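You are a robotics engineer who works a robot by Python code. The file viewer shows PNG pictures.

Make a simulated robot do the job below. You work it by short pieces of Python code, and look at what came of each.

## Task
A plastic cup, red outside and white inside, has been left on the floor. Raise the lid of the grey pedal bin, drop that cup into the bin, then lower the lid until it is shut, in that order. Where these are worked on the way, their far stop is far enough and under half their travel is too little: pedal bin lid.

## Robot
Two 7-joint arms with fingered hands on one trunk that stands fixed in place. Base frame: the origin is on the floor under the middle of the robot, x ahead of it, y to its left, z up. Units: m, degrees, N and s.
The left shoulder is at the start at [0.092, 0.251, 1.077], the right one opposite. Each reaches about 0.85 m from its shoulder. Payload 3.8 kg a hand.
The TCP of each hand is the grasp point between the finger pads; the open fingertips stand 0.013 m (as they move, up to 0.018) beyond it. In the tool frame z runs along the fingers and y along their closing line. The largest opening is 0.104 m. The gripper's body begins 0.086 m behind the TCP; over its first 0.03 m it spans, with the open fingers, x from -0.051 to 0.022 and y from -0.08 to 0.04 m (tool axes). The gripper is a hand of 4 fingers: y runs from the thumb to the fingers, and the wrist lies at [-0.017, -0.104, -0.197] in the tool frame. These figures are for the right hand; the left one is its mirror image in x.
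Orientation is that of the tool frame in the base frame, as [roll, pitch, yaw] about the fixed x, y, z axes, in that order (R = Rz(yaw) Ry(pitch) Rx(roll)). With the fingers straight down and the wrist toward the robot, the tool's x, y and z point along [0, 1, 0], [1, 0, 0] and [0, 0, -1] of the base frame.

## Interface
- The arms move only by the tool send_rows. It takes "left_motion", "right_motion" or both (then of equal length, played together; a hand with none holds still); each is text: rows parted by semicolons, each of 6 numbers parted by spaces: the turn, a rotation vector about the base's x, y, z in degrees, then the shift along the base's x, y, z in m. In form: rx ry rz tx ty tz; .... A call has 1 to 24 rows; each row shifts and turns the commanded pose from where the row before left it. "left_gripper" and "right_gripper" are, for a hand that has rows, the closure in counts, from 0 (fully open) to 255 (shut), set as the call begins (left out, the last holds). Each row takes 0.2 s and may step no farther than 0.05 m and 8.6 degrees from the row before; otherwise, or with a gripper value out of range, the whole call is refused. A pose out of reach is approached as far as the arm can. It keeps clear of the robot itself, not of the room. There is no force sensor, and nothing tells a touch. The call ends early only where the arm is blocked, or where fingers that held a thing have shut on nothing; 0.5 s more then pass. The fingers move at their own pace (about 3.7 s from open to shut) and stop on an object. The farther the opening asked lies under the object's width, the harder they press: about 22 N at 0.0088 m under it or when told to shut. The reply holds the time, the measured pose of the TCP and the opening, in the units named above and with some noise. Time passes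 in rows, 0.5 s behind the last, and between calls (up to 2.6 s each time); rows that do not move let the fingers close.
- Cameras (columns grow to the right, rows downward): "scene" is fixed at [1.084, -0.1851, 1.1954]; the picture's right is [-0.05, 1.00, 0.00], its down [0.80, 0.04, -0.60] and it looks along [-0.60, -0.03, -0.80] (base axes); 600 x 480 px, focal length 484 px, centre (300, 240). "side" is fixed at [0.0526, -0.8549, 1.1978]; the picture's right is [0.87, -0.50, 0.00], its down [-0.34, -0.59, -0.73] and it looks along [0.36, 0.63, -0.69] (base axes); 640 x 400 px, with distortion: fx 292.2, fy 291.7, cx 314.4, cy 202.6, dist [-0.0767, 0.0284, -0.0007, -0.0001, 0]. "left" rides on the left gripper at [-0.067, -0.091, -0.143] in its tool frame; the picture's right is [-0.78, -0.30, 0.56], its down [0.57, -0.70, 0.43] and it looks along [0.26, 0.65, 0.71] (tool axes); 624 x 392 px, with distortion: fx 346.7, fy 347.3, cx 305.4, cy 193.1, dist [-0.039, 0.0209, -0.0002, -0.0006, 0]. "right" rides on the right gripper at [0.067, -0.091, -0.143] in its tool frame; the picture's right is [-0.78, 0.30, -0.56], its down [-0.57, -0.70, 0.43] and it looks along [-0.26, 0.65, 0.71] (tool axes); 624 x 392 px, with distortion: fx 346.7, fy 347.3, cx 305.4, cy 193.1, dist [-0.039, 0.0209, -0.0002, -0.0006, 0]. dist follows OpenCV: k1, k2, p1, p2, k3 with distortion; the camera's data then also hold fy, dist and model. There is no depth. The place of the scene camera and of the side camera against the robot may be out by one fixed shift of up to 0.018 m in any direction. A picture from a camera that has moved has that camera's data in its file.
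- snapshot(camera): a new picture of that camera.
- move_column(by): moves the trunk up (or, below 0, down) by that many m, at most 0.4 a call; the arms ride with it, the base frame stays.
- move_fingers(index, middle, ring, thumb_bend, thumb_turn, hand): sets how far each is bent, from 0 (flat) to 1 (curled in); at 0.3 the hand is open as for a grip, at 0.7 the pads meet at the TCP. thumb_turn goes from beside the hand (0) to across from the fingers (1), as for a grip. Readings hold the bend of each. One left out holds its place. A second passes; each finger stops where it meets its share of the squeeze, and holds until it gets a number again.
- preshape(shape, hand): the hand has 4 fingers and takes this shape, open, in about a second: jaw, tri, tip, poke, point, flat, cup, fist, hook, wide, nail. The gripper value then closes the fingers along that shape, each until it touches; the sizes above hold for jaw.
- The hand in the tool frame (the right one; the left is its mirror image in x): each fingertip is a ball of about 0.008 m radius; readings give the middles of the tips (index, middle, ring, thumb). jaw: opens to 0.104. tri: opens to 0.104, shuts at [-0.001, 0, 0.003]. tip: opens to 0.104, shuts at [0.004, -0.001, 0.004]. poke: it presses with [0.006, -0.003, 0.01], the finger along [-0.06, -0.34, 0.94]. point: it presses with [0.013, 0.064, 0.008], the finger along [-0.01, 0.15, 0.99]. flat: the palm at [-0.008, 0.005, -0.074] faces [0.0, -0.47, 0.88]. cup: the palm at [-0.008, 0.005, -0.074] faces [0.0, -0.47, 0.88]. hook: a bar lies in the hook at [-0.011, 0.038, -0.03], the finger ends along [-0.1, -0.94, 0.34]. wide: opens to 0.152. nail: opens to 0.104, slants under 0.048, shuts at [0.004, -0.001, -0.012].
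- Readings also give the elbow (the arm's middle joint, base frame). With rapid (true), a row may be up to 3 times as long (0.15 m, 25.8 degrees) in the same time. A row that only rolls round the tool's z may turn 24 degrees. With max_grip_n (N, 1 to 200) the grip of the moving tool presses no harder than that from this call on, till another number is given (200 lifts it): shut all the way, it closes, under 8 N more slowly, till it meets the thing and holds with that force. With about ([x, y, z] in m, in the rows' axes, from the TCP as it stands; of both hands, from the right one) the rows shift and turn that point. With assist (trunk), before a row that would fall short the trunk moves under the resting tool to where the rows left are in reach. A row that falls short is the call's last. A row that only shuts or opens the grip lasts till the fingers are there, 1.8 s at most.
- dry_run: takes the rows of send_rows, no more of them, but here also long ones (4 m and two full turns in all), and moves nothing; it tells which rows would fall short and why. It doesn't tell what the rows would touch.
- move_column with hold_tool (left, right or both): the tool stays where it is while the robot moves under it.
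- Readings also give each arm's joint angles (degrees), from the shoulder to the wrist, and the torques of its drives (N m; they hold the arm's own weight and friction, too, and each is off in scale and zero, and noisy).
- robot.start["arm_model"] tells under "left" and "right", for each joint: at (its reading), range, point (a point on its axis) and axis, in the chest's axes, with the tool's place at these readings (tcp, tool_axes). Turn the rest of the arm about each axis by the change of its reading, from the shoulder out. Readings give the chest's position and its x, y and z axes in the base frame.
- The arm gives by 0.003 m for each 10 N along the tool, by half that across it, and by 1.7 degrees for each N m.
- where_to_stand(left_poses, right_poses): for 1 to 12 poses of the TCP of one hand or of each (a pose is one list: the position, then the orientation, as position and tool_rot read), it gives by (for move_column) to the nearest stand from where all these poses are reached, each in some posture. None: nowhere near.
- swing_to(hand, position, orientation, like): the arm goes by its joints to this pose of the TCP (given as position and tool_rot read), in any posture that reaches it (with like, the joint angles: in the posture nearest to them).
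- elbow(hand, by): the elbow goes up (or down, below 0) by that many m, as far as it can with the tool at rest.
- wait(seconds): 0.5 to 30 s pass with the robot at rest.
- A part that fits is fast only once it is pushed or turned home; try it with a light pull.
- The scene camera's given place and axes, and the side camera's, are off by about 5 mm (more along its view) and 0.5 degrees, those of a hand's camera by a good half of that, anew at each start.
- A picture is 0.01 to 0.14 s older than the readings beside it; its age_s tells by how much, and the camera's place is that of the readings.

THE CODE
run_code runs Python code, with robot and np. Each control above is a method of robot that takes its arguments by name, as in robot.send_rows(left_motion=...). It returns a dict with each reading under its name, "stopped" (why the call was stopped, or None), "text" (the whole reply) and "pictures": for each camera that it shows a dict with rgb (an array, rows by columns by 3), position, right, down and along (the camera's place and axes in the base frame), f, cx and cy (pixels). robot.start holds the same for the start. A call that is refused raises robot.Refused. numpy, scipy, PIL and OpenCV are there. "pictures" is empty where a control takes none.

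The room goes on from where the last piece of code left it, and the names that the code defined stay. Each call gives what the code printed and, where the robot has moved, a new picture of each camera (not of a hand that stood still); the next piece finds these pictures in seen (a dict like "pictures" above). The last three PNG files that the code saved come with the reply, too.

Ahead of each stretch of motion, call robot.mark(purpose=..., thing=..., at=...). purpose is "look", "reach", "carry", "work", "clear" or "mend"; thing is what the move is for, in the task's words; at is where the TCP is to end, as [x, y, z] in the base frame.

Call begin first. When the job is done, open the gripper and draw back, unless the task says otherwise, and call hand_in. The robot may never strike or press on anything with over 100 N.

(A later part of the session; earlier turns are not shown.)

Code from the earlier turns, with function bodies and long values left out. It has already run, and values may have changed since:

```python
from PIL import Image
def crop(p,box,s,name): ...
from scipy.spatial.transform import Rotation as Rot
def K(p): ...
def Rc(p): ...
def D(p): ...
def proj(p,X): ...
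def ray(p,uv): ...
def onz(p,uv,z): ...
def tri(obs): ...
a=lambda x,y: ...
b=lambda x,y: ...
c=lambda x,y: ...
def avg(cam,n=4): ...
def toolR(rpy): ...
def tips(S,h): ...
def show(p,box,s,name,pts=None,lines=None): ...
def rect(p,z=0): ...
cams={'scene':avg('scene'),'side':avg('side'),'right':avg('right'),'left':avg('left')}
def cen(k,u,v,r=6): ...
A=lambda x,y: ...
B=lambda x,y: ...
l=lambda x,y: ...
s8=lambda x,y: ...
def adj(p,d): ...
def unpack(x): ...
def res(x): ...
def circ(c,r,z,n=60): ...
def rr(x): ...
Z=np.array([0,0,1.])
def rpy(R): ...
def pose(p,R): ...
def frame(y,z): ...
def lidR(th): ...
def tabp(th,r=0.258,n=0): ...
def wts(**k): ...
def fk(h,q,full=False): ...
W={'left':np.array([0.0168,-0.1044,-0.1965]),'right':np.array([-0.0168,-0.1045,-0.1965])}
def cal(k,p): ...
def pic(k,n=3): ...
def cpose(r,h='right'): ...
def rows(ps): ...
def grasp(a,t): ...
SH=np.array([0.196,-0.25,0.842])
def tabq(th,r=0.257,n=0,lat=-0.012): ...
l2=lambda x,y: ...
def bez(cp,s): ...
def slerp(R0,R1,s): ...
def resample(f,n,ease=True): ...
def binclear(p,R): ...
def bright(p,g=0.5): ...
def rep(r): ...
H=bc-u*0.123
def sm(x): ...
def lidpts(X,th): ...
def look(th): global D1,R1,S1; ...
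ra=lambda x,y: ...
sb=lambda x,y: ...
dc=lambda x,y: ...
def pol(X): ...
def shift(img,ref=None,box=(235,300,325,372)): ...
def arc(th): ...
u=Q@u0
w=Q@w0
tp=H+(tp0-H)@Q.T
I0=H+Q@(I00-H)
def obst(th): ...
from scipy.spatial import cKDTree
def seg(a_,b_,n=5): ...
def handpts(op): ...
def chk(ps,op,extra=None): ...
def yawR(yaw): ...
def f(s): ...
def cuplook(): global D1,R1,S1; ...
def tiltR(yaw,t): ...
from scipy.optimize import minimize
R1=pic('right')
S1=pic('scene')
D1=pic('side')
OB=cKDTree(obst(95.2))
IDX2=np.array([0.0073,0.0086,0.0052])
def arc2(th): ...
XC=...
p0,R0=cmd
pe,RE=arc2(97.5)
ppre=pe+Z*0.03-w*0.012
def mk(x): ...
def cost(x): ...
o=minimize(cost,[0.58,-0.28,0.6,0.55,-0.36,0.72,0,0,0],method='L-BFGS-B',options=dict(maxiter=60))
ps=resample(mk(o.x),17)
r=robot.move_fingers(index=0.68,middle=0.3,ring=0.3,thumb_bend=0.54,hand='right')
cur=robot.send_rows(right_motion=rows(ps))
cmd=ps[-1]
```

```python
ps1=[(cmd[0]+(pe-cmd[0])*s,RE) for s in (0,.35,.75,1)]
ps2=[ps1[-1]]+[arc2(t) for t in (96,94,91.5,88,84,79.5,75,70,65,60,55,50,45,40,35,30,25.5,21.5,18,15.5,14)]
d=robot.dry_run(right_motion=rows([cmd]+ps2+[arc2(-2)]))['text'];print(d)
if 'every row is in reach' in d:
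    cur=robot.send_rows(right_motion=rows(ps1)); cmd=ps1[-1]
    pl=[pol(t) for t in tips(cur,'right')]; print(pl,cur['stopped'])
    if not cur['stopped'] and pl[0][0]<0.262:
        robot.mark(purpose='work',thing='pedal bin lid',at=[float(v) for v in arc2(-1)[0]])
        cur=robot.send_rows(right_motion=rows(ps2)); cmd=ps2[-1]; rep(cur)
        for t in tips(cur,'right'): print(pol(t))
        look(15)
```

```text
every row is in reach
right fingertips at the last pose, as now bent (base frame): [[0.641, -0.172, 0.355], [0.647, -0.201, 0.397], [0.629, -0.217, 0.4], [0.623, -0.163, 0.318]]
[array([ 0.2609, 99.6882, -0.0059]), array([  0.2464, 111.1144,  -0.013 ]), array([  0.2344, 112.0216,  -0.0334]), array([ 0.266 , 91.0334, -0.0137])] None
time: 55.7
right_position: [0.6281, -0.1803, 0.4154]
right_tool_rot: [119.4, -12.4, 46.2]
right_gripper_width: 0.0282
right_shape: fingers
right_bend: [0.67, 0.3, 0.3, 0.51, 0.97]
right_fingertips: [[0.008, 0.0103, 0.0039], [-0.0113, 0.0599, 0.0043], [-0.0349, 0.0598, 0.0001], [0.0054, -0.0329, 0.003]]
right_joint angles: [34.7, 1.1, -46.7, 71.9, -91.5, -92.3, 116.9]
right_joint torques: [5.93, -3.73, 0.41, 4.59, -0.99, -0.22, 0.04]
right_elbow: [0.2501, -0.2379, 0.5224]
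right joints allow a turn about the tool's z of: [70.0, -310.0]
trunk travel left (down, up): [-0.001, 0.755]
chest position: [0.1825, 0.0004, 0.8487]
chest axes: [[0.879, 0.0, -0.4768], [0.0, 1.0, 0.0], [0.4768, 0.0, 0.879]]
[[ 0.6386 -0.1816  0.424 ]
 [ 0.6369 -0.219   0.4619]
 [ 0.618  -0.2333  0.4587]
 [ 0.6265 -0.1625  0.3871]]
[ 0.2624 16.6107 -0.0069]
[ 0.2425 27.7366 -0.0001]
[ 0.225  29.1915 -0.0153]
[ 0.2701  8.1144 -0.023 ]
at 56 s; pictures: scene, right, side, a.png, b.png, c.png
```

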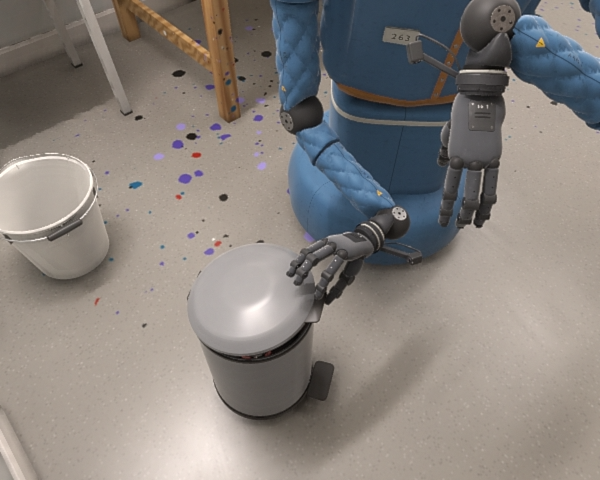

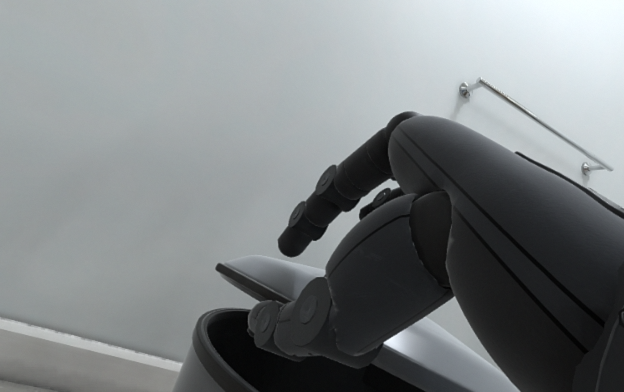

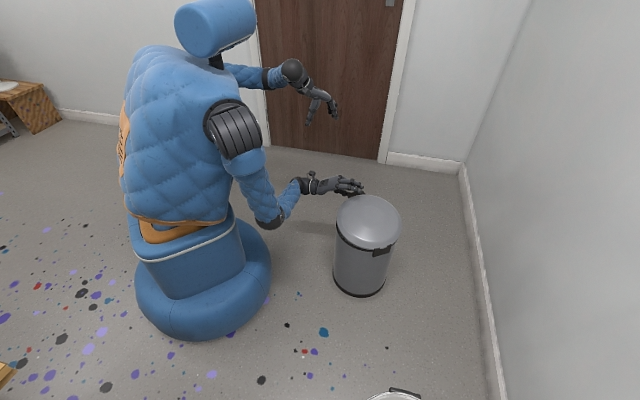

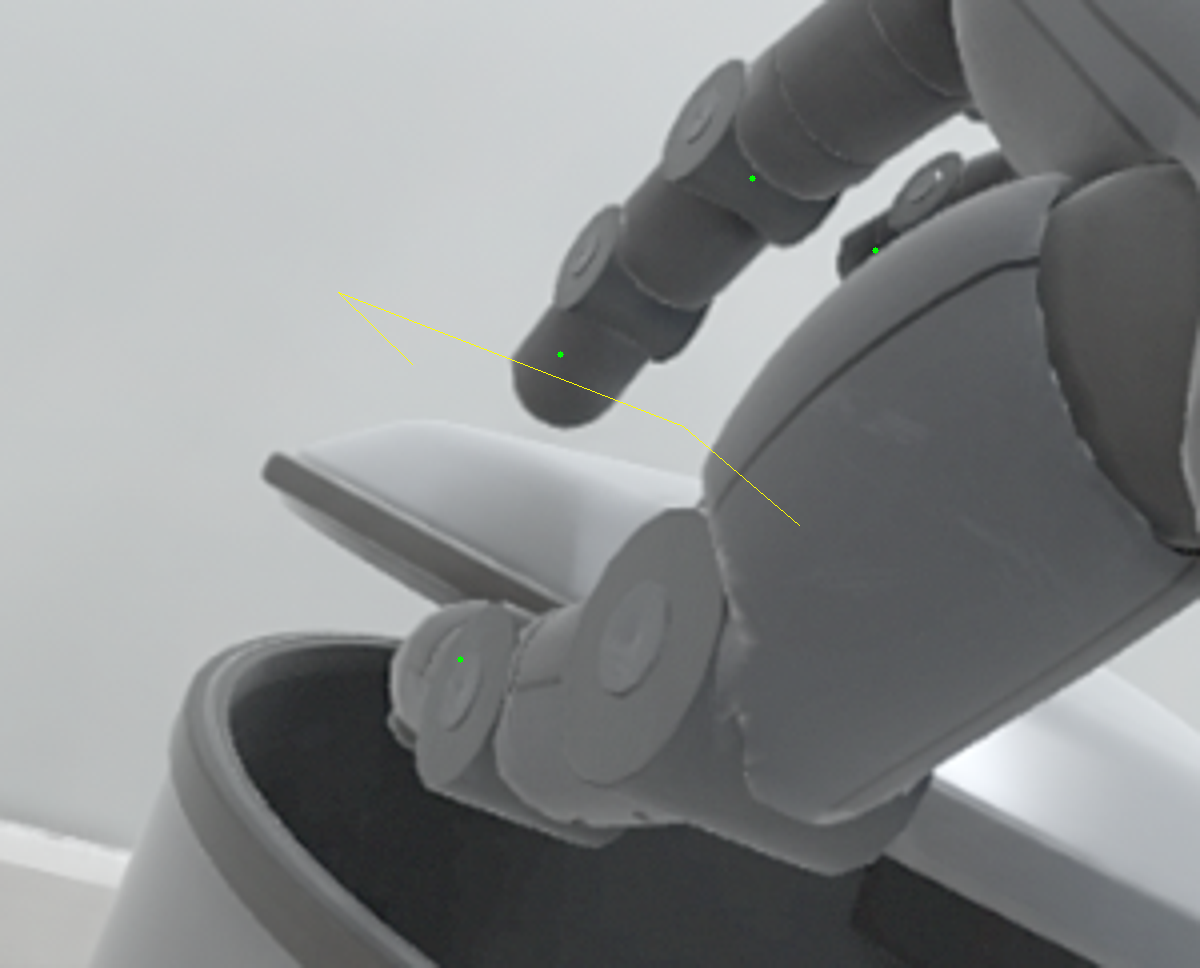

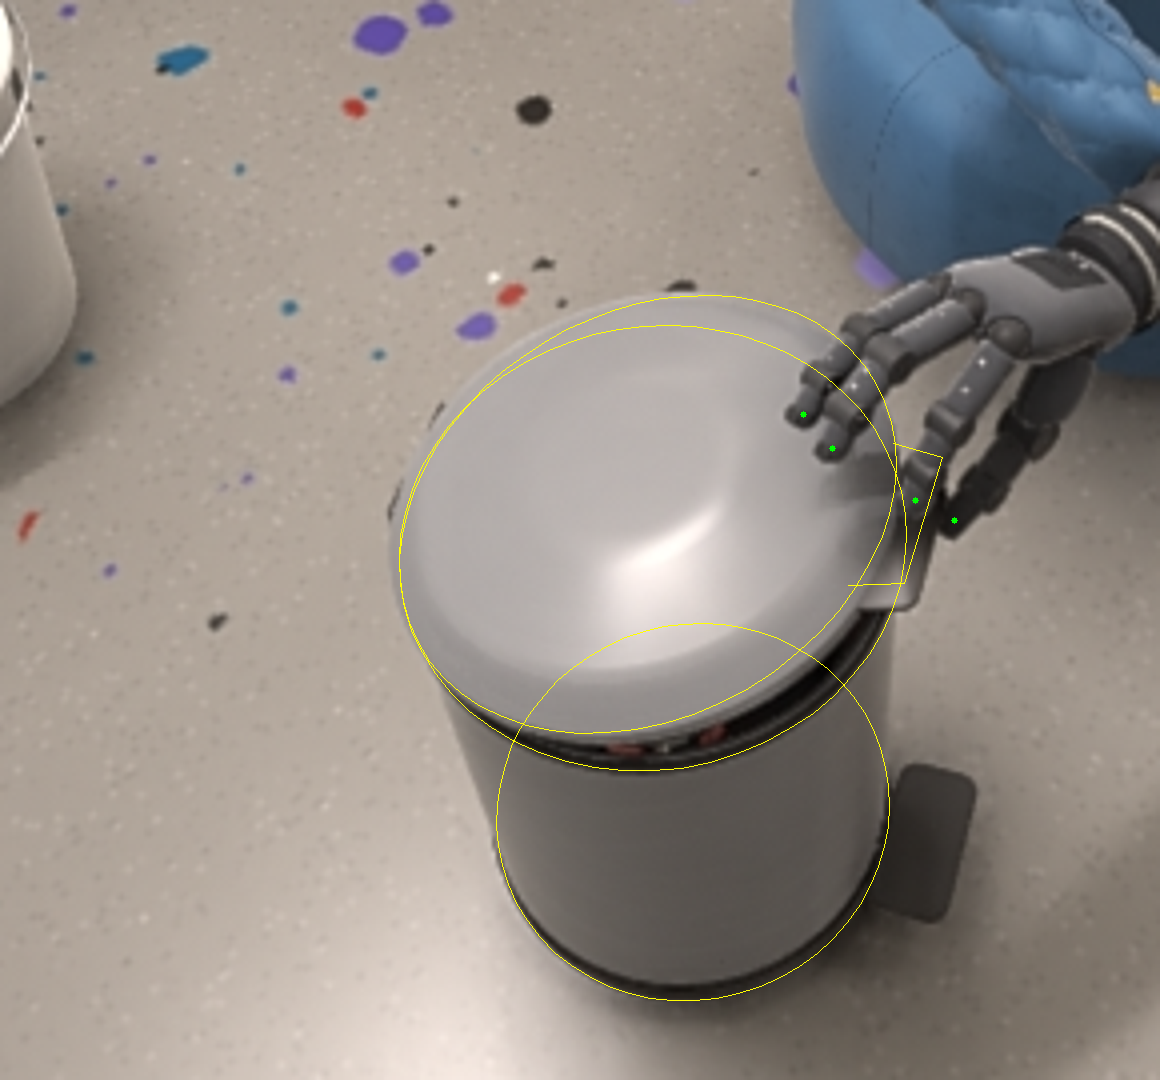

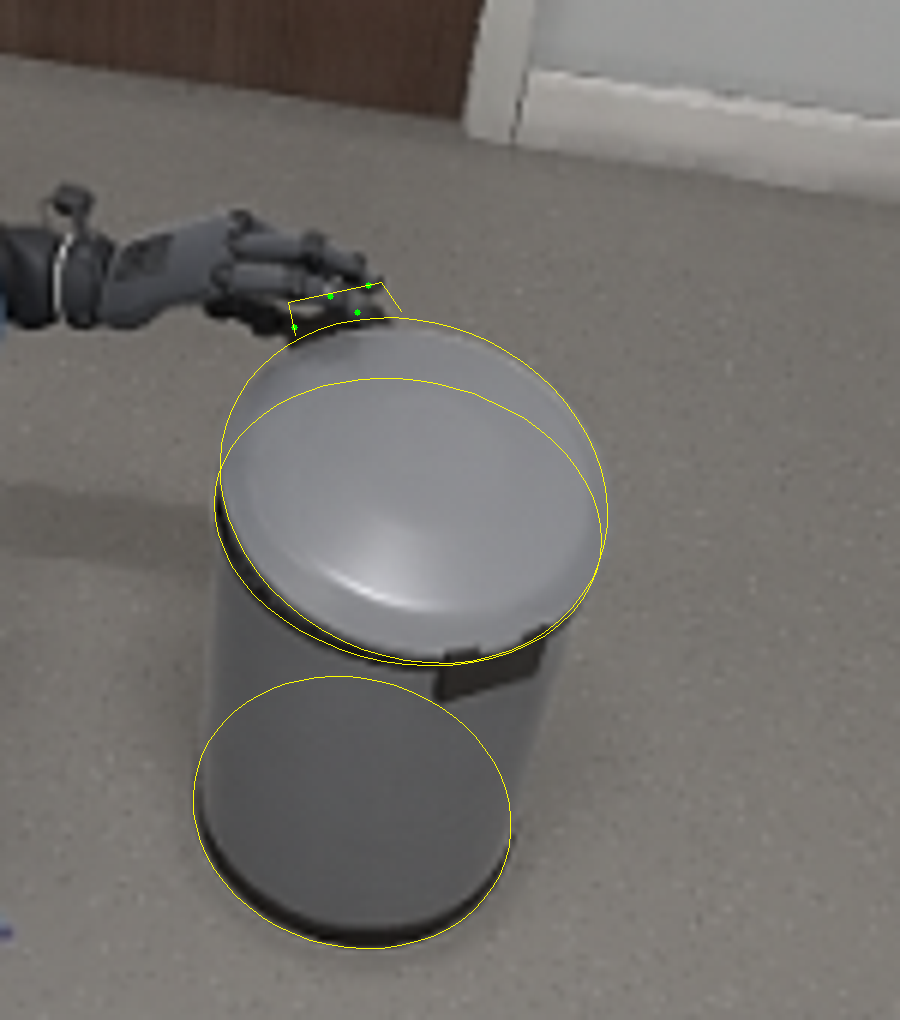

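```python
ts=(13,11.3,9.3,7.3,5.3,3.5,2,0.8,0)
ps=[cmd]+[(arc2(t)[0]-u*0.004*sm((14-t)/5),arc2(t)[1]) for t in ts]
cur=robot.send_rows(right_motion=rows(ps)); cmd=ps[-1]; rep(cur)
for t in tips(cur,'right'): print(pol(t))
look(0)
```

```text
time: 57.9
right_position: [0.63, -0.1765, 0.3553]
right_tool_rot: [119.8, -0.3, 50.2]
right_gripper_width: 0.0259
right_shape: fingers
right_bend: [0.67, 0.3, 0.3, 0.49, 0.97]
right_fingertips: [[0.008, 0.0103, 0.0039], [-0.0113, 0.0599, 0.0043], [-0.0349, 0.0598, 0.0001], [0.005, -0.0308, 0.0028]]
right_joint angles: [37.2, -0.9, -48.6, 56.1, -91.9, -89.0, 117.9]
right_joint torques: [6.31, -4.37, 0.17, 3.69, -0.82, -0.38, 0.09]
right_elbow: [0.2618, -0.2228, 0.5278]
right joints allow a turn about the tool's z of: [60.0, -310.0]
trunk travel left (down, up): [-0.001, 0.755]
chest position: [0.1824, 0.0004, 0.8488]
chest axes: [[0.8791, 0.0, -0.4767], [0.0, 1.0, 0.0], [0.4767, 0.0, 0.8791]]
[[ 0.6416 -0.1758  0.3623]
 [ 0.6483 -0.2068  0.4051]
 [ 0.6304 -0.2226  0.407 ]
 [ 0.6234 -0.1643  0.3272]]
[ 0.2581  2.9628 -0.0052]
[ 0.2358 13.7576  0.0083]
[ 0.2175 15.4526 -0.0057]
[ 0.2658 -4.7024 -0.0255]
at 58 s; pictures: scene, right, side, a.png, b.png, c.png
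```

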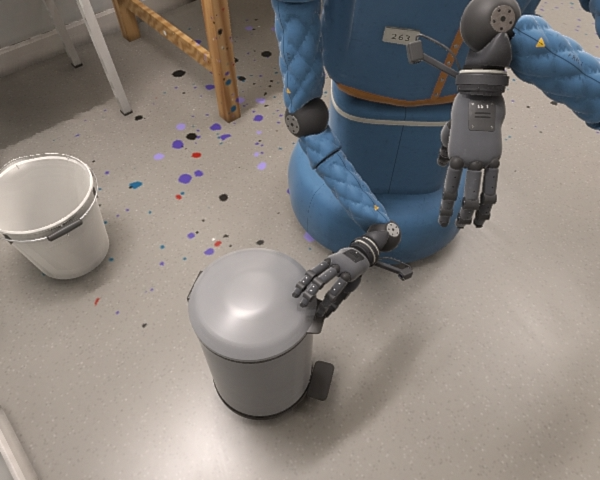

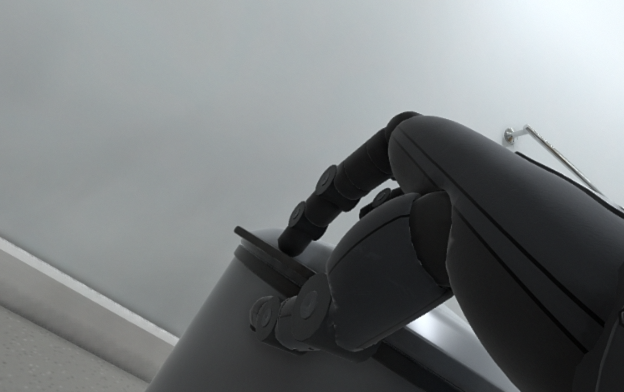

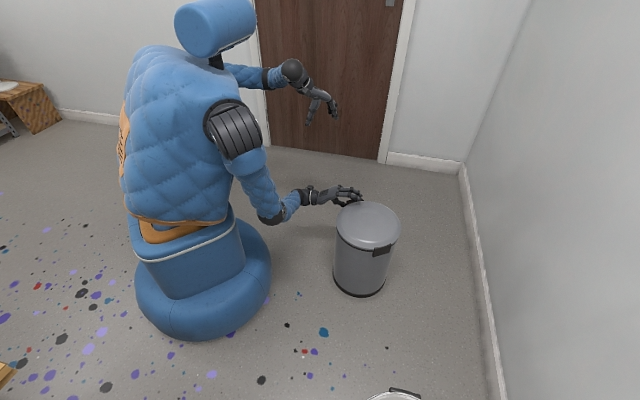

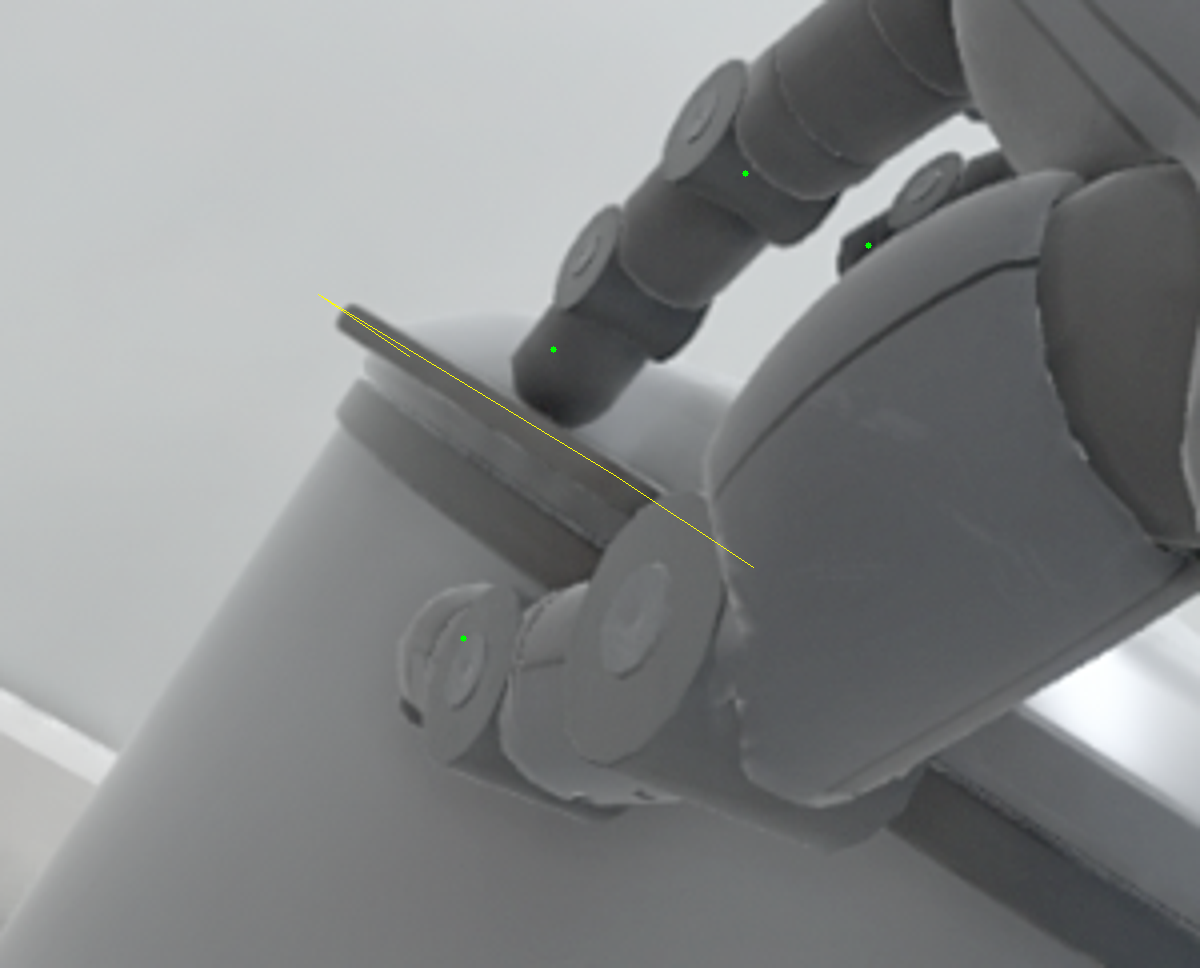

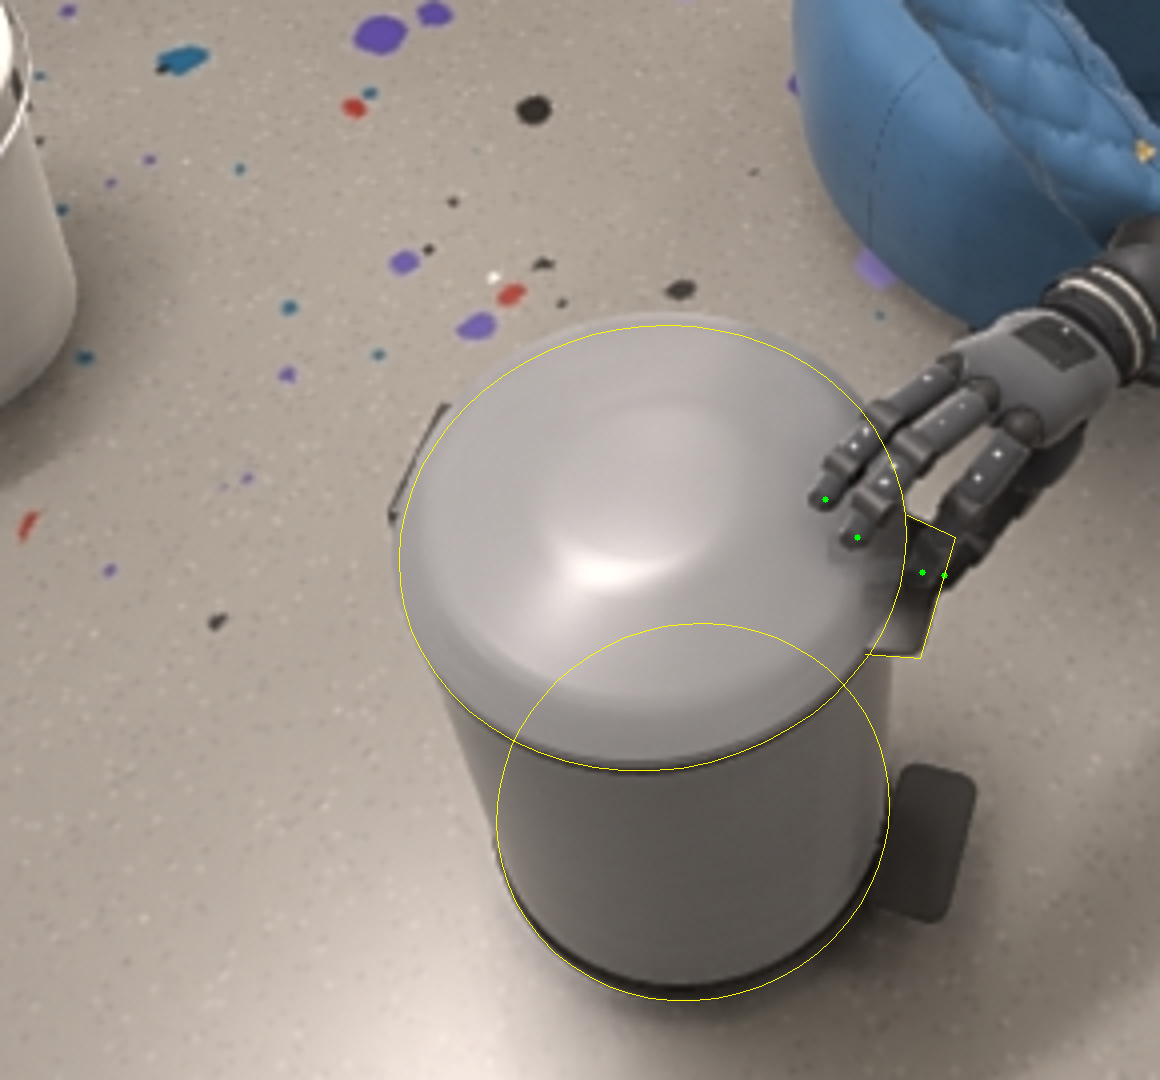

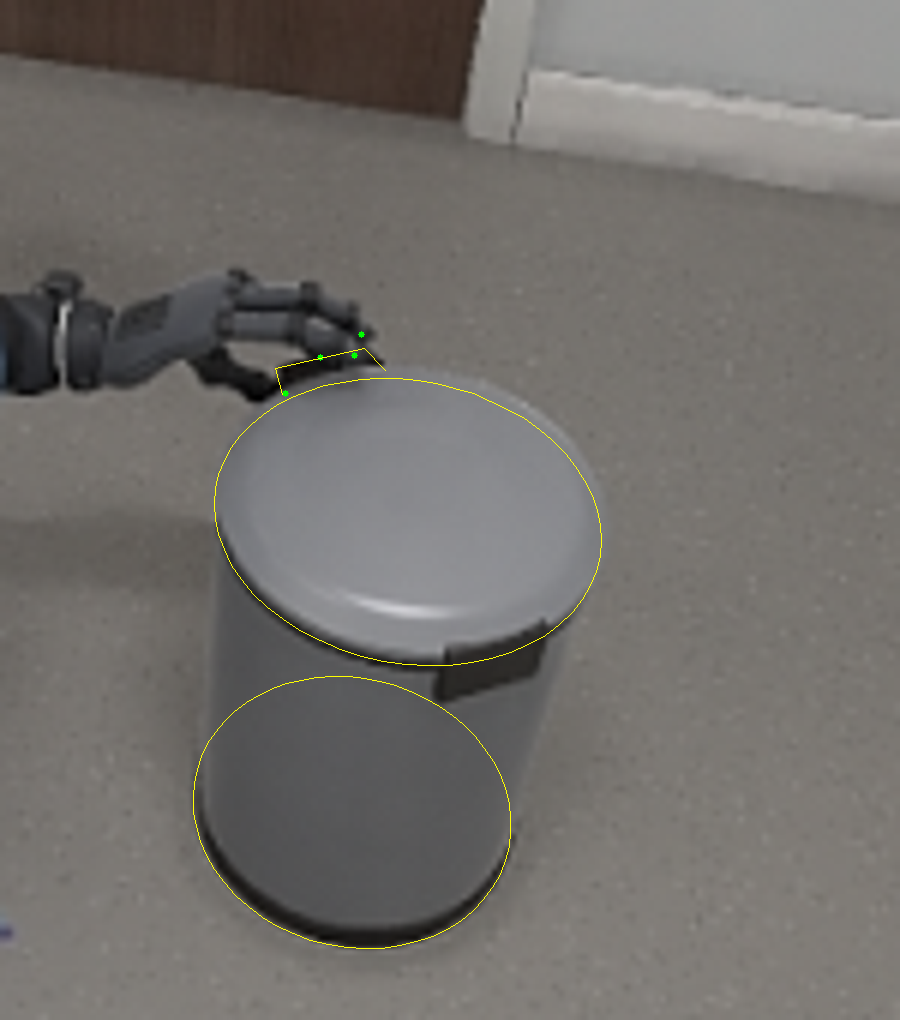

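```python
p0,R0=cmd; dd=np.cos(np.radians(33))*w-np.sin(np.radians(33))*u
pend=p0-dd*0.11+Z*0.07
ps=resample(lambda s:(bez([p0,p0-dd*0.07+Z*0.014,pend],s),R0),9)
d=robot.dry_run(right_motion=rows(ps))['text'];print(d)
if 'every row is in reach' in d:
    robot.mark(purpose='clear',thing='pedal bin lid',at=[float(v) for v in pend])
    cur=robot.send_rows(right_motion=rows(ps),right_gripper=0); cmd=ps[-1]; rep(cur)
    R1=pic('right');S1=pic('scene');D1=pic('side')
    Image.fromarray(np.hstack([cams['scene']['rgb'][130:440,0:360],S1['rgb'][130:440,0:360]])).resize((1440,620),Image.BICUBIC).save('a.png')
    print('bucket',shift(S1['rgb'],cams['scene']['rgb'].astype(np.float32).mean(2),(5,150,115,285)))
    print('bin',shift(S1['rgb'],cams['scene']['rgb'].astype(np.float32).mean(2),(180,245,340,425)))
```

```text
max step share 0.35654644625514414
every row is in reach
right fingertips at the last pose, as now bent (base frame): [[0.563, -0.097, 0.433], [0.569, -0.128, 0.476], [0.551, -0.144, 0.478], [0.545, -0.086, 0.398]]
time: 60.1
right_position: [0.5504, -0.097, 0.4258]
right_tool_rot: [119.9, -0.3, 50.0]
right_gripper_width: 0.151
right_shape: wide
right_bend: [0.14, 0.16, 0.12, 0.0, 0.96]
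right_fingertips: [[0.0156, 0.0814, -0.0147], [-0.0113, 0.084, -0.0131], [-0.0371, 0.084, -0.0165], [0.0002, -0.0828, -0.0147]]
right_joint angles: [31.0, -1.5, -61.0, 76.4, -93.6, -101.7, 100.2]
right_joint torques: [4.03, -6.48, -0.01, 4.11, -0.94, -0.16, 0.15]
right_elbow: [0.2273, -0.2155, 0.5199]
right joints allow a turn about the tool's z of: [30.0, -280.0]
trunk travel left (down, up): [-0.001, 0.755]
chest position: [0.1825, 0.0005, 0.8482]
chest axes: [[0.8787, -0.0001, -0.4773], [0.0, 1.0, -0.0001], [0.4773, 0.0001, 0.8787]]
[[ 0.5815 -0.1033  0.5038]
 [ 0.5662 -0.1256  0.5051]
 [ 0.5474 -0.1435  0.5066]
 [ 0.5094 -0.0619  0.3614]]
bucket [ 0.0601 -0.0212]
bin [ 0.5174 -2.0694]
at 60 s; pictures: scene, right, side, a.png
```

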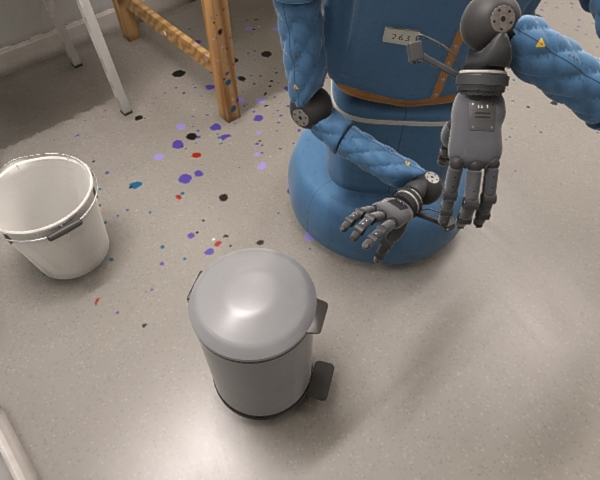

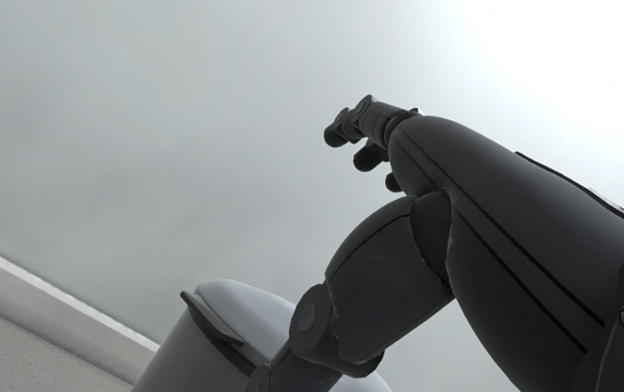

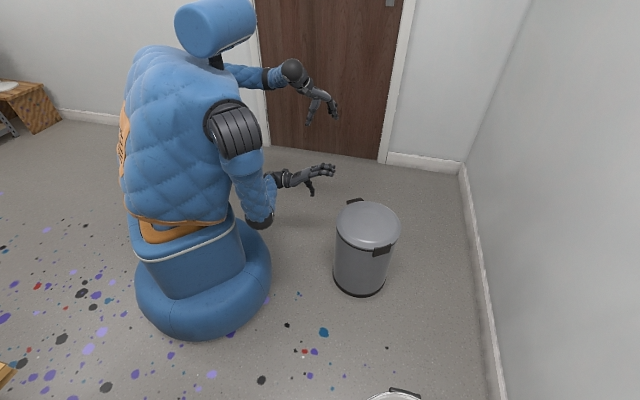

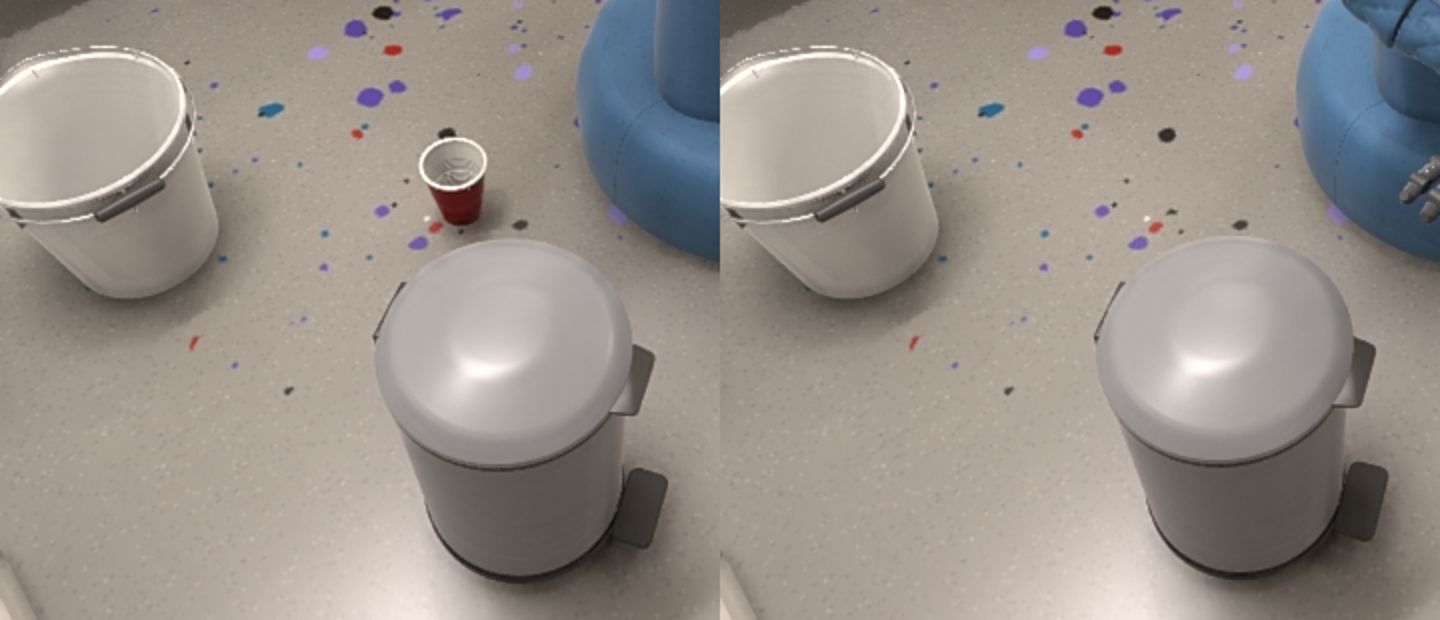

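Request:
hand_in()

```text
Handed in.
```

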